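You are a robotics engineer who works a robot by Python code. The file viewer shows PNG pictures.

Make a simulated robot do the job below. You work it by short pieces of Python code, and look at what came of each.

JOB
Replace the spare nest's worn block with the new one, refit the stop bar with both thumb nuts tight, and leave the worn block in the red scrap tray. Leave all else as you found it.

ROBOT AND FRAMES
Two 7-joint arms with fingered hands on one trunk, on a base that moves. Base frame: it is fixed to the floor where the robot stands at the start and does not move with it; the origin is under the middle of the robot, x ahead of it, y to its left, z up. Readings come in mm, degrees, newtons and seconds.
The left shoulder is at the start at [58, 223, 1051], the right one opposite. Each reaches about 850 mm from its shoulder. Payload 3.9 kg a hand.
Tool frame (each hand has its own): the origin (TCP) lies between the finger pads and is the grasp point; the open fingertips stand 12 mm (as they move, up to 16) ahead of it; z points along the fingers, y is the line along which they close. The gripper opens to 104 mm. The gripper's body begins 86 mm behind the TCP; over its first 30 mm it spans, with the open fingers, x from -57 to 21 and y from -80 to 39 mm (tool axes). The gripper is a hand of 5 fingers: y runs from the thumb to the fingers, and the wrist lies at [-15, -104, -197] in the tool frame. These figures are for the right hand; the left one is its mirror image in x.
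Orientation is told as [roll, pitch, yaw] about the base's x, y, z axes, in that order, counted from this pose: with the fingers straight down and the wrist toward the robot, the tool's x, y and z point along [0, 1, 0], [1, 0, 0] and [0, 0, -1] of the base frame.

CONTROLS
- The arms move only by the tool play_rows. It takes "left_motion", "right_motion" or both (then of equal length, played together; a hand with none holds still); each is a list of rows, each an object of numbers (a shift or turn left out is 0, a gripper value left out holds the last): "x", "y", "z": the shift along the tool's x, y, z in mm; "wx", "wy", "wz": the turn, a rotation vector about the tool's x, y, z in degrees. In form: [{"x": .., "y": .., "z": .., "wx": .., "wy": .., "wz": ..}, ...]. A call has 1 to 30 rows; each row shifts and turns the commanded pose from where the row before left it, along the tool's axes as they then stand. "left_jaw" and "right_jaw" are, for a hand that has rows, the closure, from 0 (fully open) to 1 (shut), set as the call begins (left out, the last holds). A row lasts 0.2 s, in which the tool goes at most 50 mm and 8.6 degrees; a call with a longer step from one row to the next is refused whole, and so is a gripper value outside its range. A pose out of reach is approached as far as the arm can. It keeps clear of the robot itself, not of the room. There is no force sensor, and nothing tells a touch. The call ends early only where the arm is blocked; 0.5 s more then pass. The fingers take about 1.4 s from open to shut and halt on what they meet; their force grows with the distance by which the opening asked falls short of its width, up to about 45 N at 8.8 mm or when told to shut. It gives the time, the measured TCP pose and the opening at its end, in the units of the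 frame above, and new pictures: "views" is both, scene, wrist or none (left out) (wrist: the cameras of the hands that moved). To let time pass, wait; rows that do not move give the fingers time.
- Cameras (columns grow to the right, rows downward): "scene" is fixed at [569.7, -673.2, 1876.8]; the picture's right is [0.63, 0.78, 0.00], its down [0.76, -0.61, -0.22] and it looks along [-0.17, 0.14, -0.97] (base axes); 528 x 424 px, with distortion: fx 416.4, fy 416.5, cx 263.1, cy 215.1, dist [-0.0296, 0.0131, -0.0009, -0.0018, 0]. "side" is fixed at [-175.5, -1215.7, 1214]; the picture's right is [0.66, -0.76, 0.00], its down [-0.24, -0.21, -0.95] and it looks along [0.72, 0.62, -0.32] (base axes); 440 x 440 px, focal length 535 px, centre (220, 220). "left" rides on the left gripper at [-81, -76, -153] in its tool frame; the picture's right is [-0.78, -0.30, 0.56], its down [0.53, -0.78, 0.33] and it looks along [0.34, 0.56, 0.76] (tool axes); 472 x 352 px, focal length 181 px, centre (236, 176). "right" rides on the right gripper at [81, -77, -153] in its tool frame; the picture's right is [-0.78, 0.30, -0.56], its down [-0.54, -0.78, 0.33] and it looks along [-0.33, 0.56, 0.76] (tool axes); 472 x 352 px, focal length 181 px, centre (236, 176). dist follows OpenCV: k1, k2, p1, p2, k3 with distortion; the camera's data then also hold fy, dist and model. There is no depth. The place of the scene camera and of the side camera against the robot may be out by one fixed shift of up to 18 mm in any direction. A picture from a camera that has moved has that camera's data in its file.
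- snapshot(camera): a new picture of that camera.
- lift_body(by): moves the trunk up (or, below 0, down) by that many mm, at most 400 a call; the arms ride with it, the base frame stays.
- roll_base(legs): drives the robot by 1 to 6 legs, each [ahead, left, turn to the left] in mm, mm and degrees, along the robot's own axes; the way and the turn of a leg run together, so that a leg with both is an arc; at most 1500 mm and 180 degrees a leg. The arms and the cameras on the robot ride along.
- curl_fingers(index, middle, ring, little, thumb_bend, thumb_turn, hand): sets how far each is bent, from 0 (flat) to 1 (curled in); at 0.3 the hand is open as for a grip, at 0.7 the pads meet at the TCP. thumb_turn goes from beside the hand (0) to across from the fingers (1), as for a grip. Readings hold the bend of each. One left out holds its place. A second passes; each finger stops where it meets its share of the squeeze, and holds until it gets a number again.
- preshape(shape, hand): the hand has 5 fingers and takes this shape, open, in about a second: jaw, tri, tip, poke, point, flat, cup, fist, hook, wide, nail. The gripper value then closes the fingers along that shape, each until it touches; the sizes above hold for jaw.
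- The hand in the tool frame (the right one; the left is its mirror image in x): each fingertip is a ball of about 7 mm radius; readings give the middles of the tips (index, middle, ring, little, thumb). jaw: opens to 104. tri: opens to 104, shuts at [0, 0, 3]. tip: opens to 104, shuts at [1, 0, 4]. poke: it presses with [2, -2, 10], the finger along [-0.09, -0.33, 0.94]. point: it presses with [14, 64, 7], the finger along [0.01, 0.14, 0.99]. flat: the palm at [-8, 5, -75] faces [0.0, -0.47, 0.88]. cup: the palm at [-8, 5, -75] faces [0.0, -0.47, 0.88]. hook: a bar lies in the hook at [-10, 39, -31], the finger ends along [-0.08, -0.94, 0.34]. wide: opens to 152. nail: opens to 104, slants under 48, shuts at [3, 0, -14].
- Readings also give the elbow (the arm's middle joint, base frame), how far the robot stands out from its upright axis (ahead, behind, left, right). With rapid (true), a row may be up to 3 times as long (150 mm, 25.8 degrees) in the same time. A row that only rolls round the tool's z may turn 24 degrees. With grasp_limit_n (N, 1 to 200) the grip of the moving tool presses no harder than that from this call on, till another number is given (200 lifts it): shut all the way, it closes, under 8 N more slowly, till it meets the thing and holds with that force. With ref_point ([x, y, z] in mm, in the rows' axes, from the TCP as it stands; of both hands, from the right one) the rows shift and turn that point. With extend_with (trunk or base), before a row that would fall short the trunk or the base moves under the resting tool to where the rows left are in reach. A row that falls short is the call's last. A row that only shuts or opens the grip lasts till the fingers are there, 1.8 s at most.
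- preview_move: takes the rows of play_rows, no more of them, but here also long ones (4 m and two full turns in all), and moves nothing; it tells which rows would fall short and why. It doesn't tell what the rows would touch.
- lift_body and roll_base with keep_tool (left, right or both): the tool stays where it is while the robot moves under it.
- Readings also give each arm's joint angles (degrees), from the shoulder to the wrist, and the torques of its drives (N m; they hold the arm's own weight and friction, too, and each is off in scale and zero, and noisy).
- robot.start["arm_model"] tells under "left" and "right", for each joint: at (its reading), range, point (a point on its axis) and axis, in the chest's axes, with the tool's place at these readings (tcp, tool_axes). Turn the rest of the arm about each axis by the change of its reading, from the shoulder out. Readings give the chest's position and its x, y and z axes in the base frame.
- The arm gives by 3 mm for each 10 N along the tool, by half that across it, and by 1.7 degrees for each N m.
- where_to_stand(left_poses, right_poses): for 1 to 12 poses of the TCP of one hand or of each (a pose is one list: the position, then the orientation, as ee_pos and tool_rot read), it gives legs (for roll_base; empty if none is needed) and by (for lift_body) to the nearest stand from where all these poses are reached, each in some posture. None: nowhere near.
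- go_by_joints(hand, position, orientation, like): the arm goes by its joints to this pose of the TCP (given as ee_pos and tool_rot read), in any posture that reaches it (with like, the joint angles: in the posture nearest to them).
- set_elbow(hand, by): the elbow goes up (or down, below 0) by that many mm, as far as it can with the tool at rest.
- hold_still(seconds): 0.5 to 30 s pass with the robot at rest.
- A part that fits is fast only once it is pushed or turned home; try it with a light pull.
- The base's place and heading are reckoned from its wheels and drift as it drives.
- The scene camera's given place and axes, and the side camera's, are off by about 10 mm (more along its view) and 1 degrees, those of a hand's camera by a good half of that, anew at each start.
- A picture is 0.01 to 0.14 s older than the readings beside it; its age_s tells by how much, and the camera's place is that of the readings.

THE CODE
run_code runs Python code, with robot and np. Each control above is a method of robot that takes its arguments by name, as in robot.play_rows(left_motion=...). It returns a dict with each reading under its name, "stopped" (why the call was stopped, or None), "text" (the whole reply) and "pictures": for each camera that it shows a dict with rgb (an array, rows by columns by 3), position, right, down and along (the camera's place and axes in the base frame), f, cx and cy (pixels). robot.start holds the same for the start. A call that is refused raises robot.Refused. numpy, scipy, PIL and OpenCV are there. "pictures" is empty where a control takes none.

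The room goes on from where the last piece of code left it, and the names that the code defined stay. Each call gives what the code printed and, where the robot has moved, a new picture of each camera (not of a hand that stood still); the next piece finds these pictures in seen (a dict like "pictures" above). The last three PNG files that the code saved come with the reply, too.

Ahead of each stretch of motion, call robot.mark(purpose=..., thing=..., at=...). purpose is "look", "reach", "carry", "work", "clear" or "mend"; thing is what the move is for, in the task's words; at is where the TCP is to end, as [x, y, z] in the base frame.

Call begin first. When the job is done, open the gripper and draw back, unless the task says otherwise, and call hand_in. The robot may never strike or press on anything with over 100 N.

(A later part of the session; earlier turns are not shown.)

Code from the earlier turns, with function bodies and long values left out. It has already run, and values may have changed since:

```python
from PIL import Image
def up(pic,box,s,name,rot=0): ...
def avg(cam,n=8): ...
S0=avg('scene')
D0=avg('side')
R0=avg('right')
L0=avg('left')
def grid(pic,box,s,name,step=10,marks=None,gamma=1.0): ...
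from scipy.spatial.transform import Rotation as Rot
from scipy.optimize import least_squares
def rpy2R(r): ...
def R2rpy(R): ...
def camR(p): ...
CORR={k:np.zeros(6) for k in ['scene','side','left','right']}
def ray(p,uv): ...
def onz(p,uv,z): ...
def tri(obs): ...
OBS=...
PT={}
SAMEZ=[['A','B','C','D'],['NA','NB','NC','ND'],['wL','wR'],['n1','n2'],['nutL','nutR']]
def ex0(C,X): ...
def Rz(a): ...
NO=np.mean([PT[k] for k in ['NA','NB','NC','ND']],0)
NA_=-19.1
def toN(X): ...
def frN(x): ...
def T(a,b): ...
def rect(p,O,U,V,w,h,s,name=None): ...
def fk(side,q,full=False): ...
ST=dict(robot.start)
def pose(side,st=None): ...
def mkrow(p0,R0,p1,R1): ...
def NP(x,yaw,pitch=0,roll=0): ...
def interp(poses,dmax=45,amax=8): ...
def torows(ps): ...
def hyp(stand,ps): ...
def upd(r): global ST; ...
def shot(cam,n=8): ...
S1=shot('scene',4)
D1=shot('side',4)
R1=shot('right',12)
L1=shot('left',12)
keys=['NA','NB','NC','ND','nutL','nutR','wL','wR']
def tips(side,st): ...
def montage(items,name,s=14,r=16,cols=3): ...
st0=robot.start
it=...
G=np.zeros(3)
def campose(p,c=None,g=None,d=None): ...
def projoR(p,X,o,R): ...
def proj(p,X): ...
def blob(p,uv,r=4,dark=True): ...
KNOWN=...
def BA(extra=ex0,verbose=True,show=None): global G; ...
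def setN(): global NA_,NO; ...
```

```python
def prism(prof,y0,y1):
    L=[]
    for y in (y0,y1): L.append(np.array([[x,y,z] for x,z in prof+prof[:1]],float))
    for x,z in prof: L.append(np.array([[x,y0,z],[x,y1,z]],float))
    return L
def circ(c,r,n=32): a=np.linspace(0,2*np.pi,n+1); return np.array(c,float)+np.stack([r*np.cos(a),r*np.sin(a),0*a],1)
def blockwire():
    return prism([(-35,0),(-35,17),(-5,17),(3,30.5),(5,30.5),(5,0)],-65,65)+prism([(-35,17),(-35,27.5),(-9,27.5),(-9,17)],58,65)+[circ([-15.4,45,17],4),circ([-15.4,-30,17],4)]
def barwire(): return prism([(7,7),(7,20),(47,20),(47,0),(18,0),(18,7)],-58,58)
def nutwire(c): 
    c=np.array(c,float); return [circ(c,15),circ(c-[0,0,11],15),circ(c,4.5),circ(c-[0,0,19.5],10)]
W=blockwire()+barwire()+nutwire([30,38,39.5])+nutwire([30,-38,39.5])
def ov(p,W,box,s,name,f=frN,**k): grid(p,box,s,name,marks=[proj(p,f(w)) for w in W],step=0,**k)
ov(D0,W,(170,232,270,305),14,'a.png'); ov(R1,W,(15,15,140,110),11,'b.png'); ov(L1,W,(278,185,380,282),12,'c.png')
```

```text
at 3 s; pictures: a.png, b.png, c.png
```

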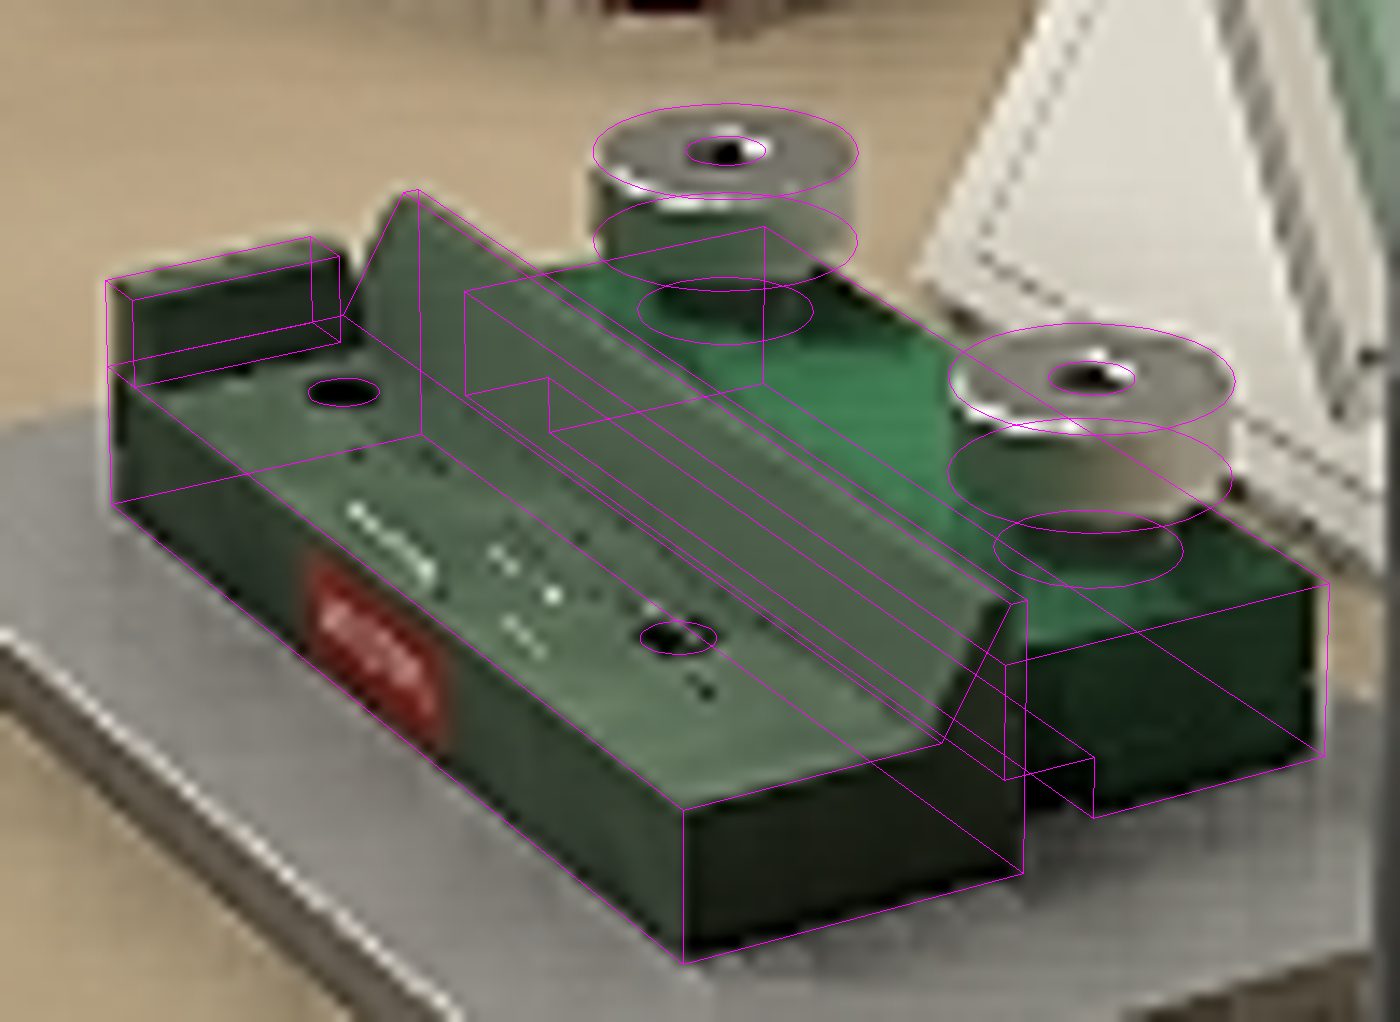

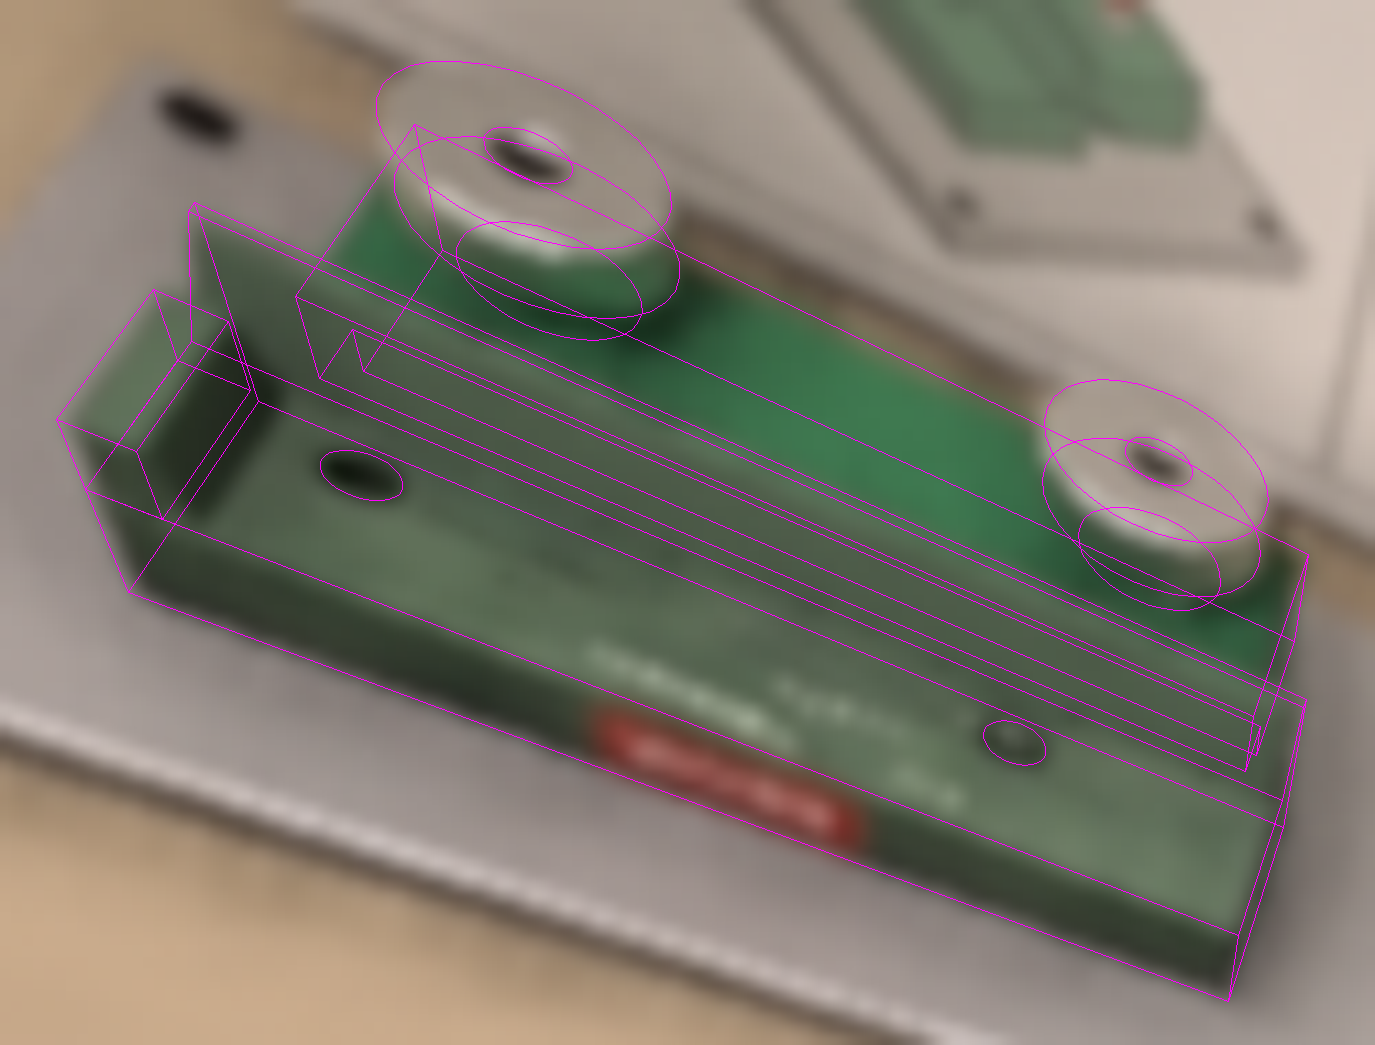

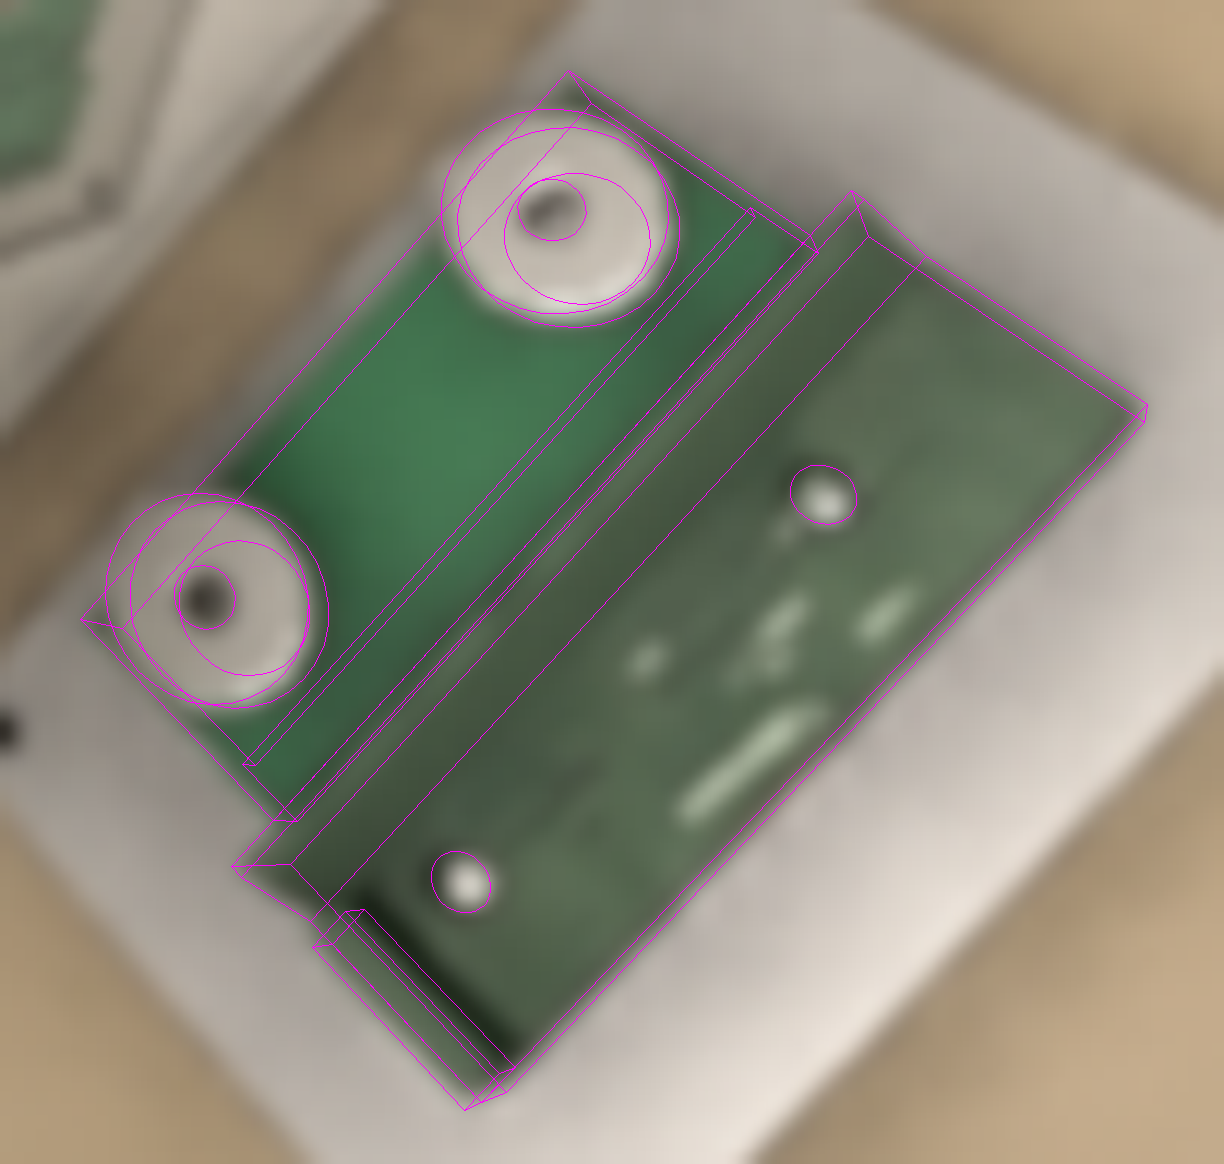

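```python
CMD={s:pose(s) for s in ('left','right')}
def dense(poses,blend=0.0,n=400):
    "path through poses with rounded corners; returns list of (p,R) and its cost"
    P=np.array([p for p,R in poses]); ws=[Rot.from_matrix(a[1].T@b[1]).as_rotvec() for a,b in zip(poses[:-1],poses[1:])]
    L=np.array([max(np.linalg.norm(P[i+1]-P[i]),np.degrees(np.linalg.norm(ws[i]))*5.5,1e-6) for i in range(len(ws))]); S=np.r_[0,np.cumsum(L)]
    def lin(s):
        i=min(max(np.searchsorted(S,s,side='right')-1,0),len(L)-1); t=(s-S[i])/L[i]
        return P[i]+(P[i+1]-P[i])*t, poses[i][1]@Rot.from_rotvec(ws[i]*t).as_matrix()
    def at(s):
        for j in range(1,len(S)-1):
            b=min(blend,L[j-1]*.5,L[j]*.5)
            if b>0 and abs(s-S[j])<b:
                t=(s-S[j]+b)/(2*b); A=lin(S[j]-b);C=lin(S[j]+b);B=poses[j]
                p=(1-t)**2*A[0]+2*t*(1-t)*B[0]+t*t*C[0]
                w=(1-t)**2*Rot.from_matrix(B[1].T@A[1]).as_rotvec()+t*t*Rot.from_matrix(B[1].T@C[1]).as_rotvec()
                return p,B[1]@Rot.from_rotvec(w).as_matrix()
        return lin(s)
    return at,S[-1]
def prof(n,a=2):
    v=np.array([min(1,(i+1)/(a+1),(n-i)/(a+1)) for i in range(n)]); return np.r_[0,np.cumsum(v)]/v.sum()
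def nrows(L,v,a=2):
    n=1
    while np.diff(prof(n,a)).max()*L>v: n+=1
    return n
def plan(targets,v=44,blend=40,a=2):
    D={s:dense([CMD[s]]+t,blend) for s,t in targets.items()}
    n=max(nrows(L,v,a) for at,L in D.values())
    return {s:[at(f*L) for f in prof(n,a)] for s,(at,L) in D.items()}
def Npose(side,st=None):
    p,R=pose(side,st); return toN(p), R2rpy(Rz(-NA_)@R)
def status(side):
    p,R=pose(side); c,Rc=CMD[side]; x,a=Npose(side)
    print(side,'t',ST['t'],'N',x,'rpy',np.round(a,2).tolist(),'err',(Rz(-NA_)@(p-c)).round(2).tolist(),np.degrees(Rz(-NA_)@Rot.from_matrix(R@Rc.T).as_rotvec()).round(2).tolist(),'w',ST[side+'_width'])
def go(left=None,right=None,v=44,blend=40,a=2,quiet=False,preview=False,**kw):
    tg={s:t for s,t in (('left',left),('right',right)) if t}
    pl=plan(tg,v,blend,a); rows={s+'_motion':torows(p) for s,p in pl.items()}
    if preview:
        r=robot.preview_move(**{k:v_[:30] for k,v_ in rows.items()}); print(len(list(rows.values())[0]),[l[:300] for l in r['text'].split('\n') if 'fingertips' not in l]); return
    n=len(list(rows.values())[0])
    for i in range(0,n,30):
        r=upd(robot.play_rows(**{k:v_[i:i+30] for k,v_ in rows.items()},**kw))
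        if r['stopped']: 
            print(r['text'])
            for s in tg: CMD[s]=pose(s)
            return r
    for s in tg:
        CMD[s]=pl[s][-1]
        if not quiet: status(s)
    return r
def mark(purpose,thing,at): robot.mark(purpose=purpose,thing=thing,at=[float(round(v,1)) for v in at])
mark('reach','right thumb nut',frN([30,-38,42]))
r=upd(robot.preshape(shape='tri',hand='right')); print(ST['right_fingertips'],ST['right_bend'],ST['right_width'])
Lt=[NP([10,390,190],-20)]; Rt=[NP([-60,-110,150],20),NP([30,-38,95],45)]
go(left=Lt,right=Rt,preview=True)
```

```text
[[7.8, 57.6, 3.3], [-8.5, 59.9, 4.2], [-25.3, -7.9, -51.0], [-36.0, -9.2, -56.0], [0.0, -58.9, 2.1]] [0.31, 0.3, 0.92, 0.92, 0.3, 0.97] 102.2
11 ['every row is in reach']
at 4 s; pictures: scene, side
```

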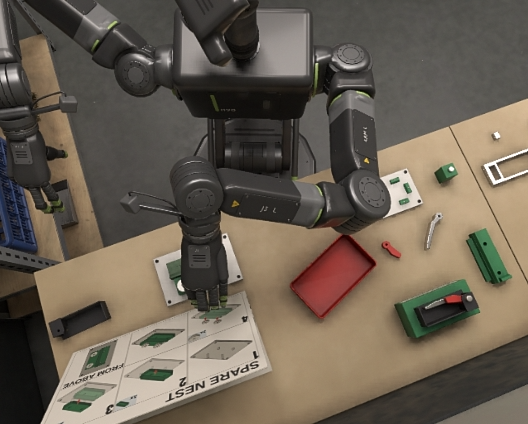

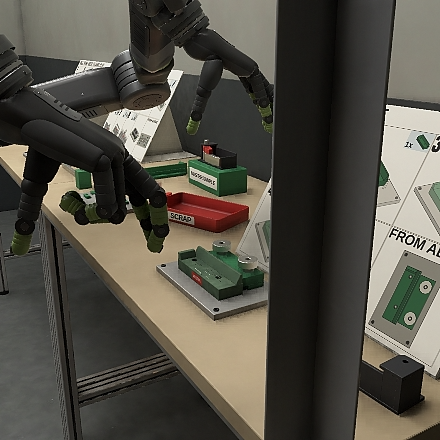

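```python
Lt=[NP([10,390,190],-20)]; Rt=[NP([-70,-120,160],-60),NP([30,-38,80],-110)]
go(left=Lt,right=Rt,preview=True)
r=go(left=Lt,right=Rt,right_jaw=0.59,blend=80)
print(ST['right_fingertips'],ST['right_joint angles'],toN(ST['right_elbow']),ST['chest position'])
S2=shot('scene',4);D2=shot('side',4);R2=shot('right',12);L2=shot('left',12)
grid(R2,(0,0,472,352),3,'a.png',step=20,marks=[proj(R2,PT[k]) for k in keys]+[proj(R2,x) for x in tips('right',ST)])
grid(D2,(150,170,280,310),9,'b.png',marks=[proj(D2,x) for x in tips('right',ST)])
```

```text
14 ['every row is in reach']
left t 10.7 N [  9.6 389.1 189. ] rpy [0.0, 0.1, -19.99] err [-0.43, -0.9, -1.01] [0.03, 0.09, 0.01] w 103.6
right t 10.7 N [ 29.4 -36.8  79.6] rpy [-0.3, -0.1, -109.79] err [-0.62, 1.15, -0.41] [0.01, 0.32, 0.21] w 42.4
[[9.0, 28.0, 4.0], [-8.4, 28.5, 4.3], [-25.3, -6.9, -56.6], [-35.7, -9.4, -62.3], [-0.2, -29.4, 2.6]] [132.2, 13.3, -119.3, 87.6, 105.7, -106.0, 149.7] [-186.8 -110.5  351.3] [105.2, -346.1, 1055.3]
at 11 s; pictures: scene, right, left, side, a.png, b.png
```

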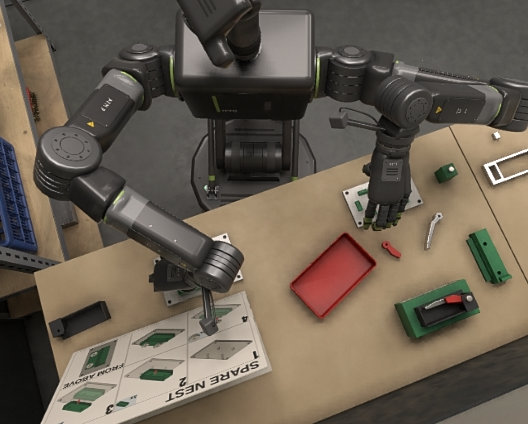

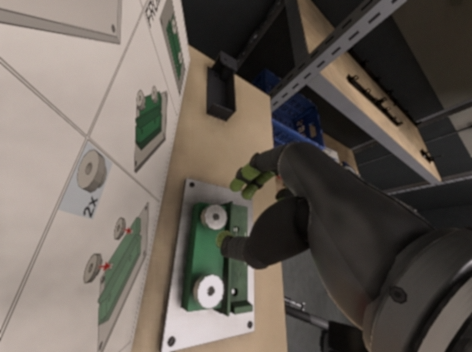

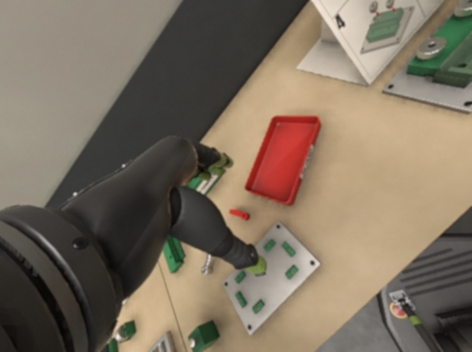

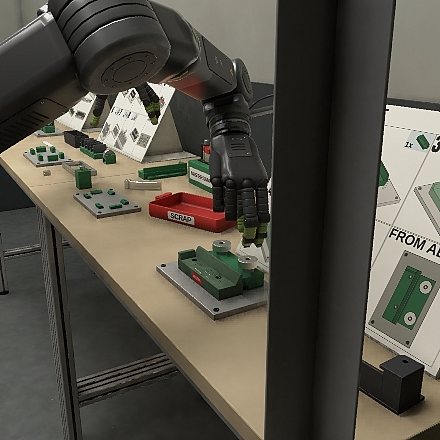

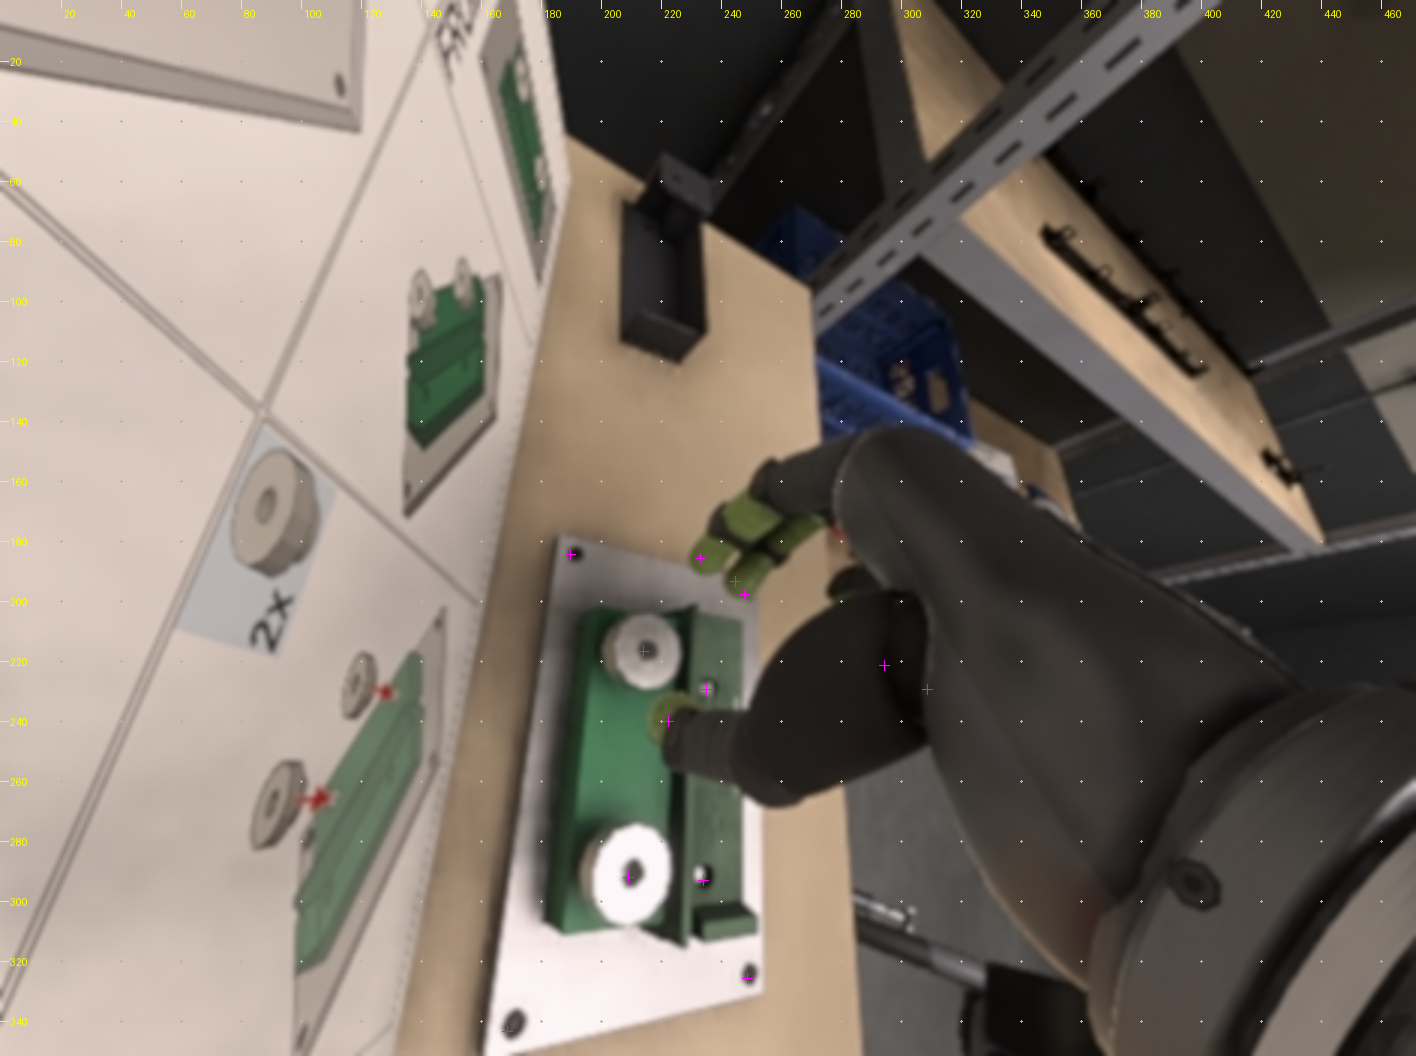

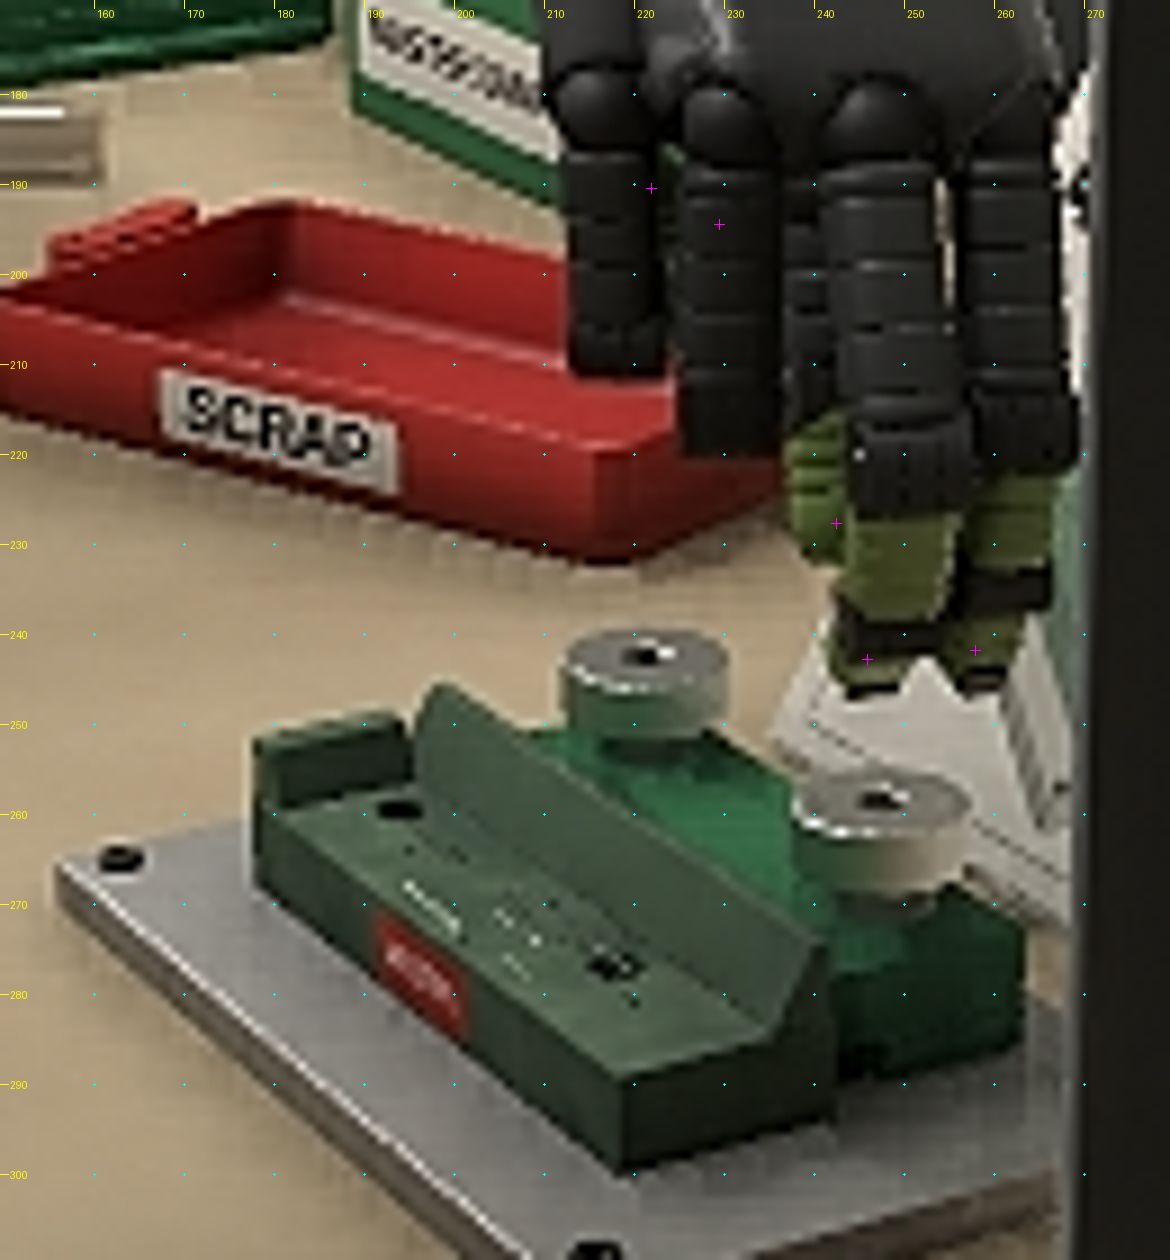

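```python
def addholes(p,ks,sig=.2,show=None):
    it=[]
    for k in ks:
        uv=proj(p,PT[k]); o,R=campose(p); z=((PT[k]-o)@R)[2]
        r_=max(3,4.2*p['f']/z*np.sqrt(1+((uv[0]-p['cx'])**2+(uv[1]-p['cy'])**2)/p['f']**2)+1.5)
        b=blob(p,uv,r_+1); b=blob(p,b,r_); OBS[k]=[o for o in OBS[k] if o[0] is not p]+[(p,b,sig)]; it.append((p,b,[b,uv])); print(k,np.round(np.array(b)-uv,2).tolist())
    return it
it=addholes(R2,['NA','NB','ND'])+addholes(L2,['A','B','C','D','NB'])
it+=[(R2,proj(R2,PT[k])) for k in('nutL','nutR')]+[(R2,proj(R2,tips('right',ST)[i])) for i in (0,4)]
montage(it,'a.png',s=10,r=17,cols=4)
BA(show=keys); setN()
```

```text
NA [0.97, -1.42]
NB [2.15, -2.31]
ND [1.93, -0.03]
A [-1.36, 0.9]
B [-1.07, 0.56]
C [-1.0, 0.77]
D [-1.09, 0.51]
NB [-0.77, 0.54]
cost 24.775392559768576 G [2.26, 2.67, -0.53]
scene [-11.2  -8.4  21.5] [0.61, 0.33, 0.8] [3.5 4.4 1.4]
side [-16.4   8.4  -1.8] [-0.02, 0.58, 0.27] [1.2 1.  1.7]
left [-2.1  2.9 -4.6] [-0.22, 0.06, -0.16] [0.8 0.8 0.9]
right [-0.1 -3.8  1.2] [-0.39, 0.05, -0.3] [0.7 0.7 0.7]
NA [ 353.4 -626.   861.6] sd [0.5 0.6 0.8] res [0.1, 0.2, 0.1, 0.0]
NC [ 295.6 -787.5  861.6] sd [0.5 0.5 0.8] res [0.1, 0.2, 0.1, 0.1, 0.1]
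NB [ 449.1 -660.4  861.5] sd [0.5 0.6 0.8] res [0.2, 0.0, 0.1, 0.1, 0.0]
ND [ 391.4 -821.8  861.6] sd [0.5 0.5 0.8] res [0.1, 0.1, 0.0, 0.2]
nutL [ 413.4 -698.2  900.8] sd [0.6 0.6 0.9] res [0.1, 0.2, 0.2, 0.3]
nutR [ 388.1 -769.6  900.9] sd [0.6 0.5 0.9] res [0.1, 0.1, 0.3, 0.2]
wL [ 373.  -676.3  878.6] sd [0.6 0.6 0.9] res [0.2, 0.1, 0.3, 0.2]
wR [ 348.2 -746.6  878.6] sd [0.6 0.6 0.9] res [0.2, 0.2, 0.2]
known [[0.2, -0.7], [0.5, -0.5], [0.0, -0.0], [-0.0, -0.3], [0.4, 1.3], [0.5, 0.0], [0.3, -0.0]]
d [[-0.05, -0.19, -0.07, -0.08, 0.02, -0.01], [0.06, 0.09, 0.0, 0.04, -0.02, 0.02], [0.22, -0.0, -0.0, 0.01, -0.05, 0.02], [-0.14, 0.06, -0.08, 0.03, 0.05, 0.02]]
NO [ 372.4 -723.9  861.6] NA -19.69 {'NA': [-50.9, 85.8, 0.0], 'NB': [50.8, 85.6, -0.1], 'NC': [-50.8, -85.7, 0.0], 'ND': [50.9, -85.7, 0.0], 'nutL': [30.0, 38.0, 39.3], 'nutR': [30.2, -37.7, 39.3], 'wL': [-15.4, 45.1, 17.0], 'wR': [-15.1, -29.5, 17.0], 'n1': [184.1, 674.7, 5.5], 'n2': [259.3, 674.1, 5.5]}
at 11 s; pictures: a.png
```

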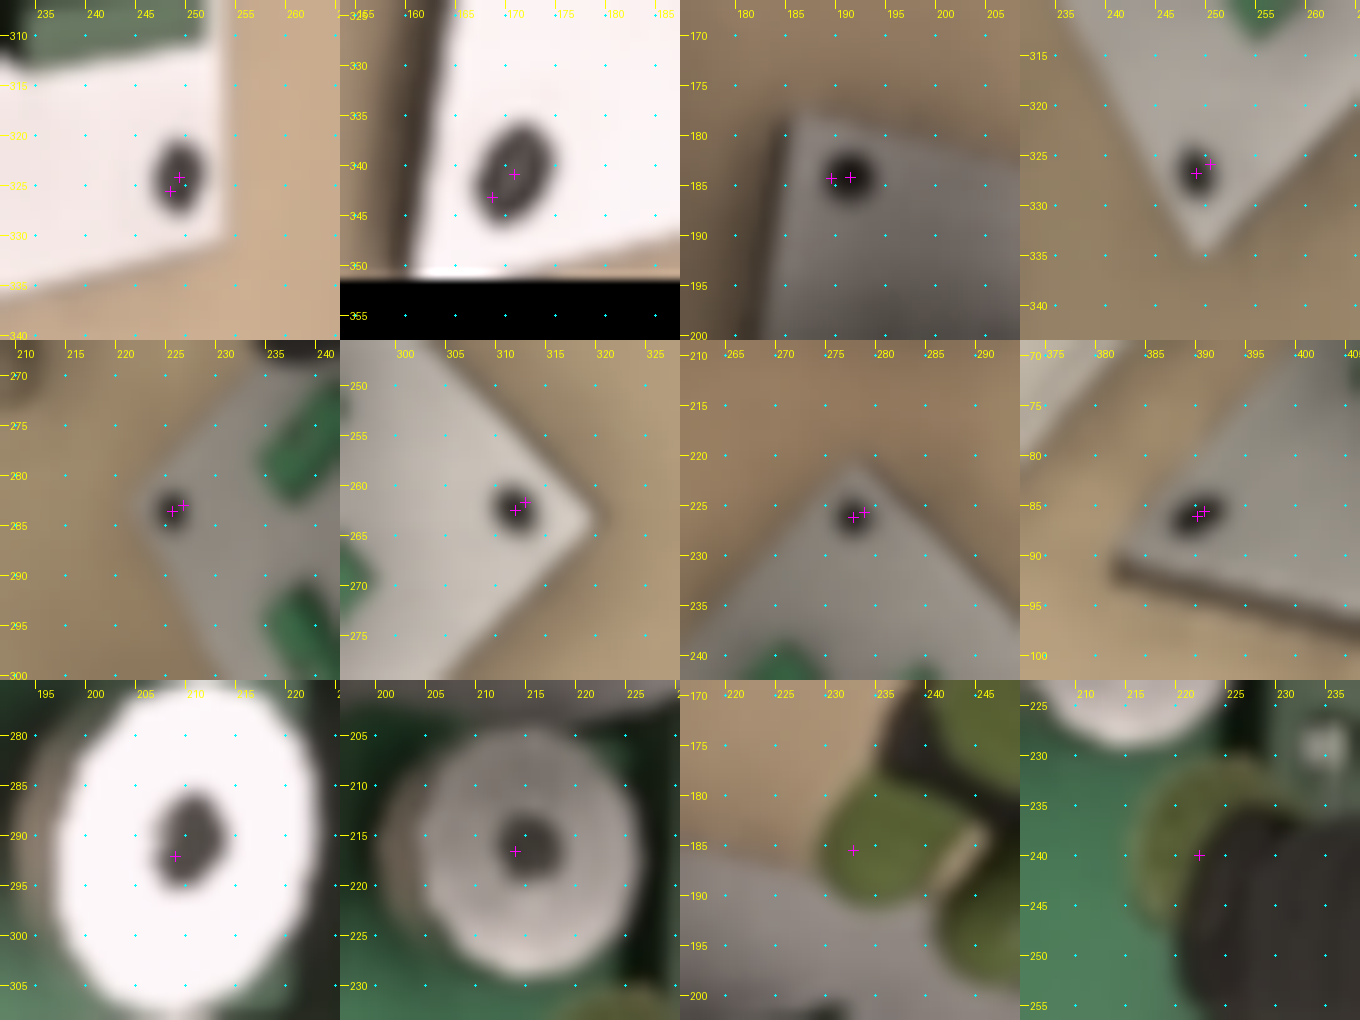

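```python
NUT={'R':np.array([30.1,-37.9]),'L':np.array([30.0,37.9])}
CT=np.array([0.2,1.0,0])   # nut axis in the tool frame
def nutpose(xy,z,yaw,ct=None):
    ct=CT if ct is None else ct
    p,R=NP([xy[0],xy[1],z],yaw); return p-R@ct,R
def grip(side,c,**kw):
    r=upd(robot.play_rows(**{side+'_motion':[{}],side+'_jaw':c},**kw)); status(side); return r
def tipsN(side): return np.array([toN(x) for x in tips(side,ST)])
mark('reach','right thumb nut',nutpose(NUT['R'],40.7,-110)[0])
go(right=[nutpose(NUT['R']+[.4,-.8],40.9,-110)],v=20)
print(tipsN('right')[[0,1,4]]); tq0=np.array(ST['right_joint torques'])
r=grip('right',1.0,grasp_limit_n=40)
print(ST['right_fingertips'],tipsN('right')[[0,1,4]],tq0,ST['right_joint torques'])
R3=shot('right',6);D3=shot('side',3)
grid(R3,(170,150,320,300),7,'a.png'); grid(D3,(190,200,280,300),10,'b.png')
```

```text
right t 11.5 N [ 29.6 -37.1  40.3] rpy [-0.4, -0.2, -110.11] err [-1.09, 0.6, -0.57] [-0.05, 0.44, -0.12] w 42.4
[[ 28.4 -66.5  36.4]
 [ 11.8 -61.   36.2]
 [ 39.5  -9.4  37.6]]
right t 13.2 N [ 29.3 -36.6  40.2] rpy [-0.4, -0.3, -110.11] err [-1.39, 1.13, -0.67] [-0.14, 0.48, -0.12] w 16.7
[[11.2, 16.9, 4.3], [-7.6, 16.6, 4.2], [-24.8, -7.2, -60.5], [-36.3, -7.6, -67.2], [-0.3, -18.4, 2.9]] [[ 33.9 -56.3  35.9]
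 [ 16.4 -49.5  36.2]
 [ 35.3 -19.2  37.2]] [14.9  0.8  5.1 -2.7 -0.3 -0.7  0.1] [14.66, 0.19, 5.16, -3.27, -0.32, -0.51, -0.01]
at 13 s; pictures: scene, right, side, a.png, b.png
```

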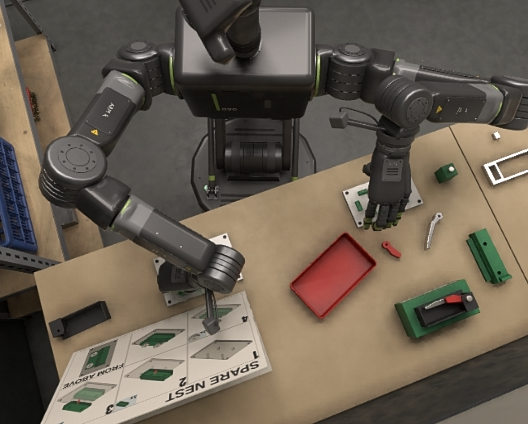

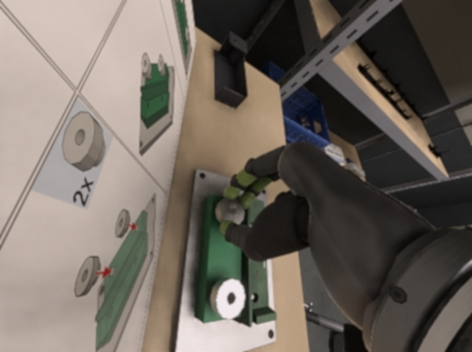

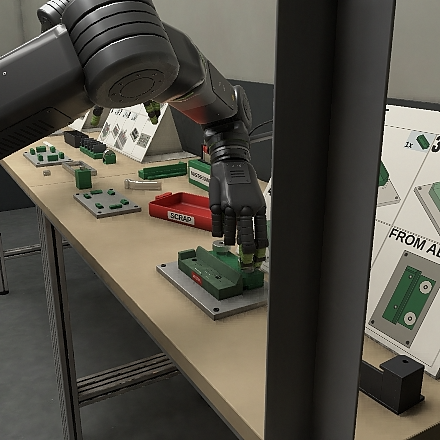

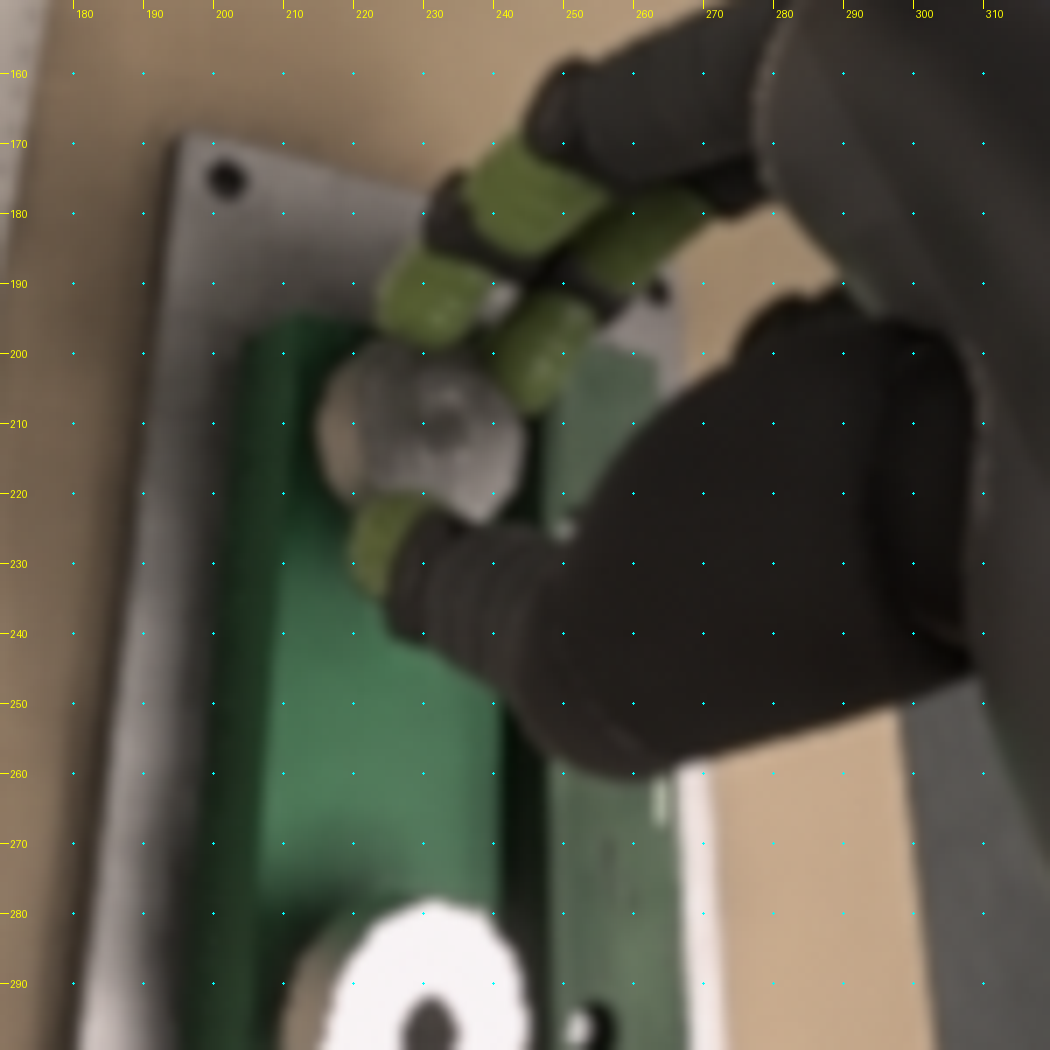

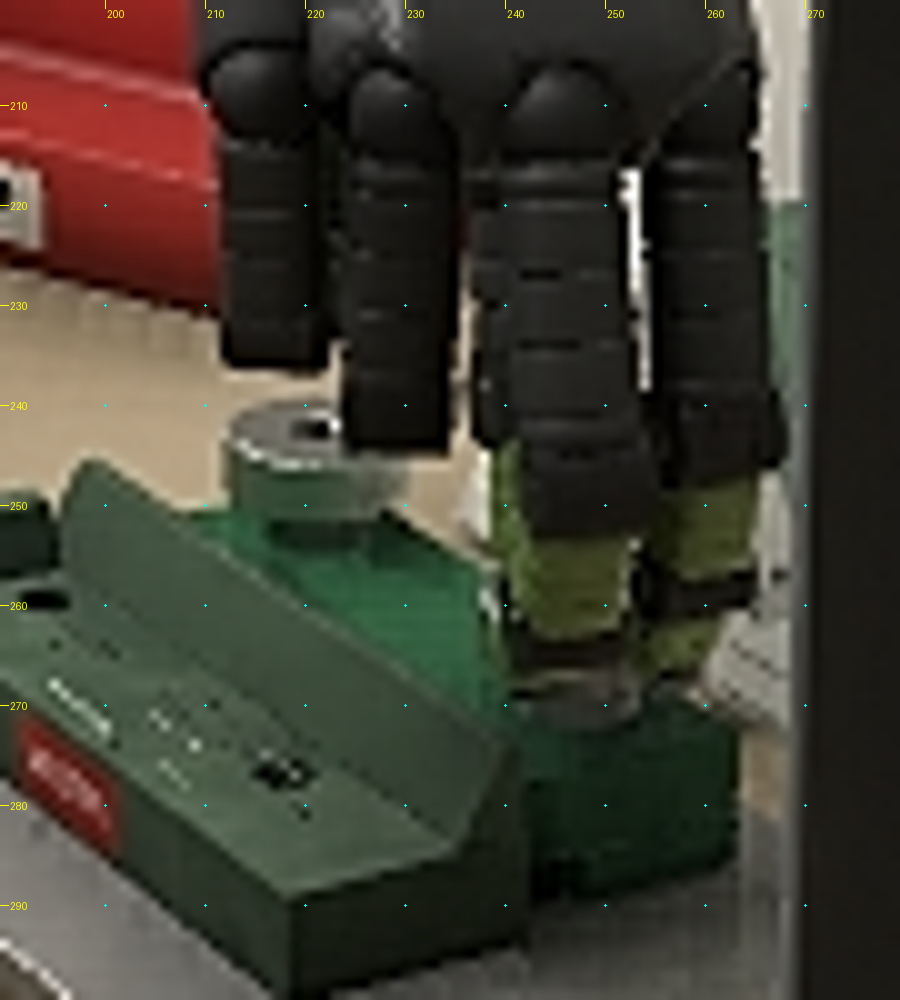

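```python
def turn(side,deg,dz=0.,ct=None,step=8.5,a=1,**kw):
    "turn about the vertical axis through tool point ct; + is anticlockwise from above"
    ct=CT if ct is None else ct
    p,R=CMD[side]; c=p+R@ct; n=nrows(abs(deg),step,a); ps=[]
    for f in prof(n,a):
        R1=Rz(deg*f)@R; ps.append((c-R1@ct+[0,0,dz*f],R1))
    rows=torows(ps)
    for i in range(0,len(rows),30):
        r=upd(robot.play_rows(**{side+'_motion':rows[i:i+30]},**kw))
        if r['stopped']: print(r['text']); CMD[side]=pose(side); return r
    CMD[side]=ps[-1]; status(side); return r
def Jtau(side,st=None):
    "joint axes/points in base frame -> 6x7 Jacobian at TCP"
    st=st or ST; P,Rt,pts,axs=fk(side,st[side+'_joint angles'],True); C=np.array(st['chest axes']).T
    return np.vstack([(C@np.cross(axs,P-pts).T)/1000,C@axs.T])
def rep(side): print('  tips',np.array(ST[side+'_fingertips'])[[0,1,4]].tolist(),'\n  N',tipsN(side)[[0,1,4]].round(1).tolist(),'\n  tq',ST[side+'_joint torques'],'q',ST[side+'_joint angles'])
mark('work','right thumb nut',CMD['right'][0])
r=turn('right',60,0.5,ct=np.array([1.0,.9,0])); rep('right')
R4=shot('right',6);D4=shot('side',3)
grid(R4,(170,150,320,300),7,'a.png'); grid(D4,(190,200,280,300),10,'b.png')
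```

```text
right t 15.4 N [ 31.  -38.9  44.6] rpy [0.5, -0.5, -50.31] err [1.02, -0.09, 3.23] [-0.06, -0.7, -0.31] w 13.4
  tips [[6.3, 13.0, 1.8], [-12.4, 13.1, 4.5], [-1.9, -10.8, 0.9]] 
  N [[44.1, -44.9, 43.0], [29.8, -56.9, 40.1], [22.6, -31.8, 43.6]] 
  tq [9.09, -0.9, 3.68, -0.8, 0.5, 0.0, -0.26] q [134.6, 28.7, -120.9, 114.1, 76.8, -79.1, 113.0]
at 15 s; pictures: scene, right, side, a.png, b.png
```

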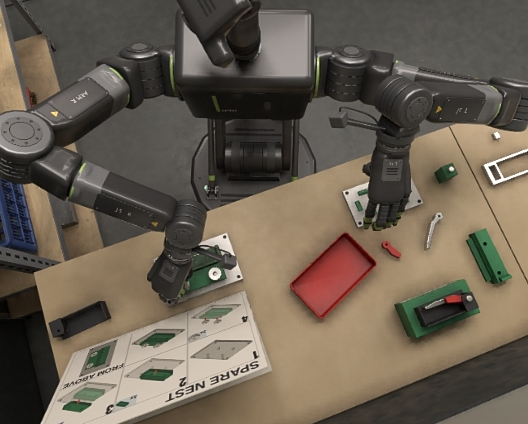

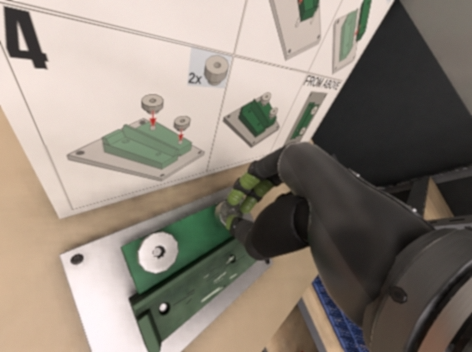

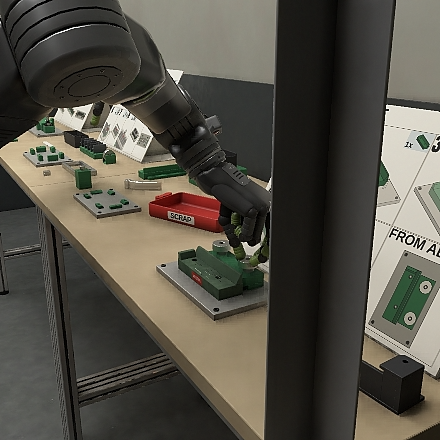

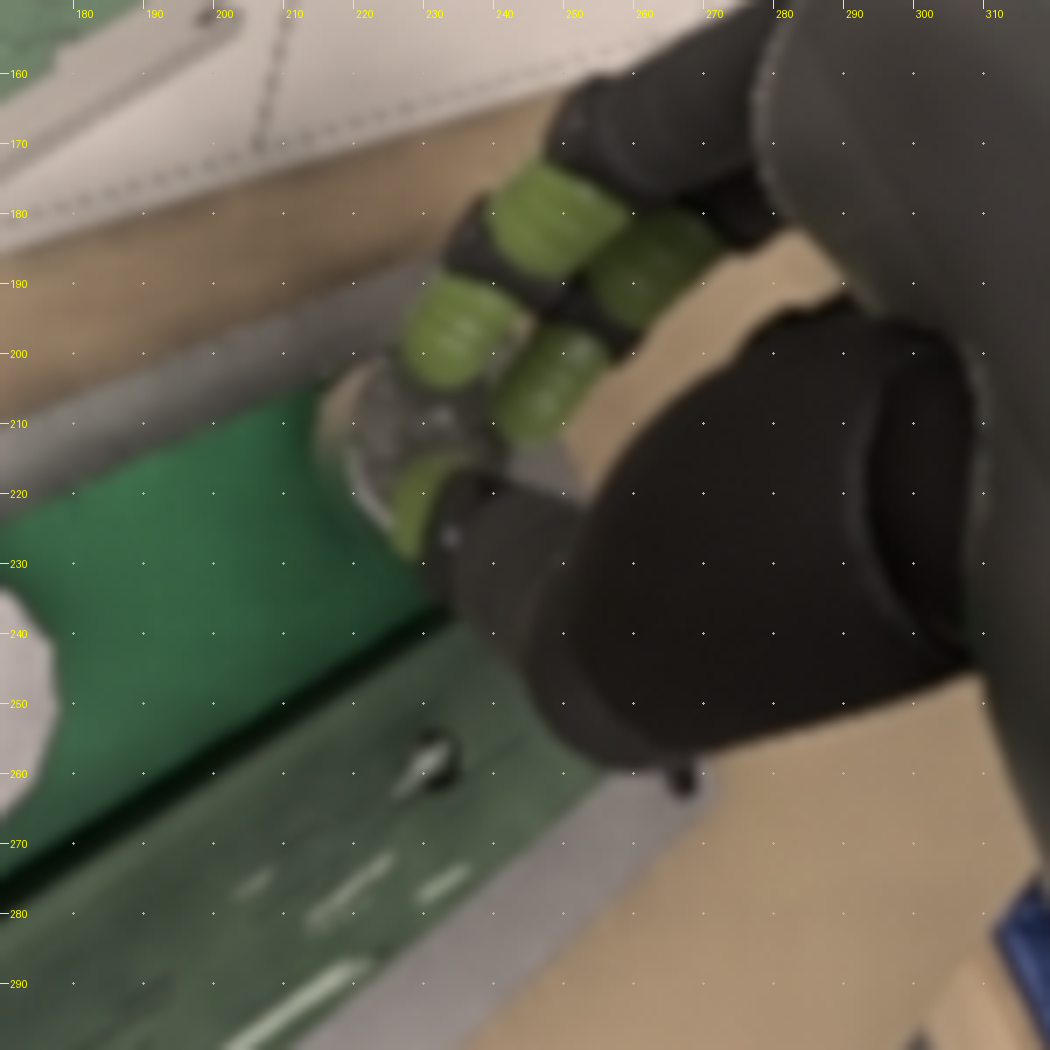

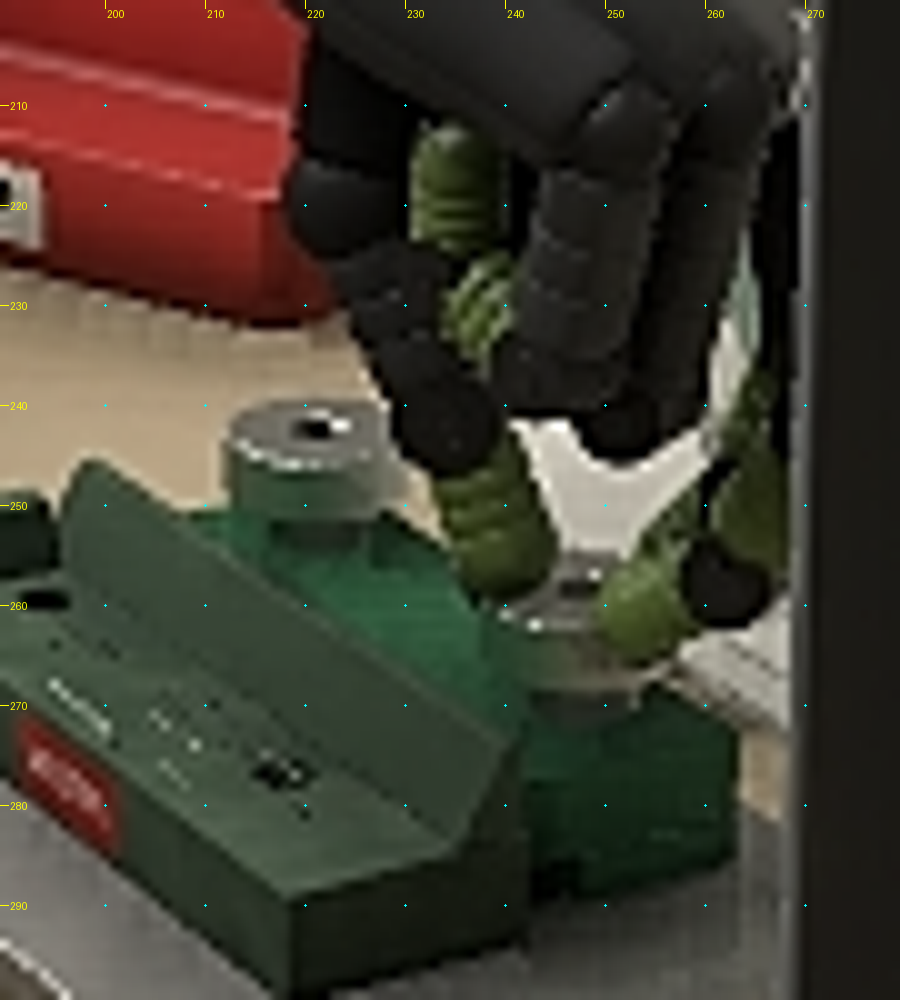

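```python
mark('mend','right thumb nut',CMD['right'][0]+[0,0,3])
p,R=CMD['right']
r=go(right=[(p+[0,0,3],R)],right_jaw=0.61,v=1.5); rep('right')
print('elbow',toN(ST['right_elbow']))
print('shelf low',[toN(onz(S0,uv,z)).round().tolist() for z in (100,200) for uv in [(45,33),(103,247)]])
print('shelf mid',[toN(onz(S0,uv,z)).round().tolist() for z in (800,900,1000) for uv in [(3,0),(65,255)]])
R5=shot('right',10);D5=shot('side',4);S5=shot('scene',4)
W=nutwire([30.1,-37.9,39.3])
ov(R5,W,(195,175,275,250),12,'a.png'); 
a=Image.fromarray(D0['rgb']).crop((225,245,270,280)).resize((720,560),Image.BICUBIC); b=Image.fromarray(D5['rgb']).crop((225,245,270,280)).resize((720,560),Image.BICUBIC)
o=Image.new('RGB',(1440,560)); o.paste(a,(0,0)); o.paste(b,(720,0)); o.save('b.png')
```

```text
right t 16.3 N [ 30.9 -38.8  43.7] rpy [-0.0, 0.2, -50.21] err [0.99, 0.0, -0.67] [0.15, 0.13, -0.21] w 42.2
  tips [[8.9, 28.9, 3.9], [-9.0, 27.7, 4.5], [1.6, -32.4, 2.7]] 
  N [[56.3, -55.3, 39.7], [41.7, -65.9, 39.1], [11.4, -12.9, 41.1]] 
  tq [12.31, -1.28, 5.65, -3.13, -0.57, -0.3, -0.05] q [134.5, 28.7, -120.8, 113.7, 77.6, -79.2, 112.0]
elbow [-241.9 -180.8  348.2]
shelf low [[-1461.0, -426.0, -762.0], [-341.0, -432.0, -762.0], [-1369.0, -395.0, -662.0], [-313.0, -401.0, -662.0]]
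shelf mid [[-975.0, -306.0, -62.0], [-158.0, -314.0, -62.0], [-868.0, -267.0, 38.0], [-129.0, -274.0, 38.0], [-762.0, -228.0, 138.0], [-99.0, -234.0, 138.0]]
at 16 s; pictures: scene, right, side, a.png, b.png
```

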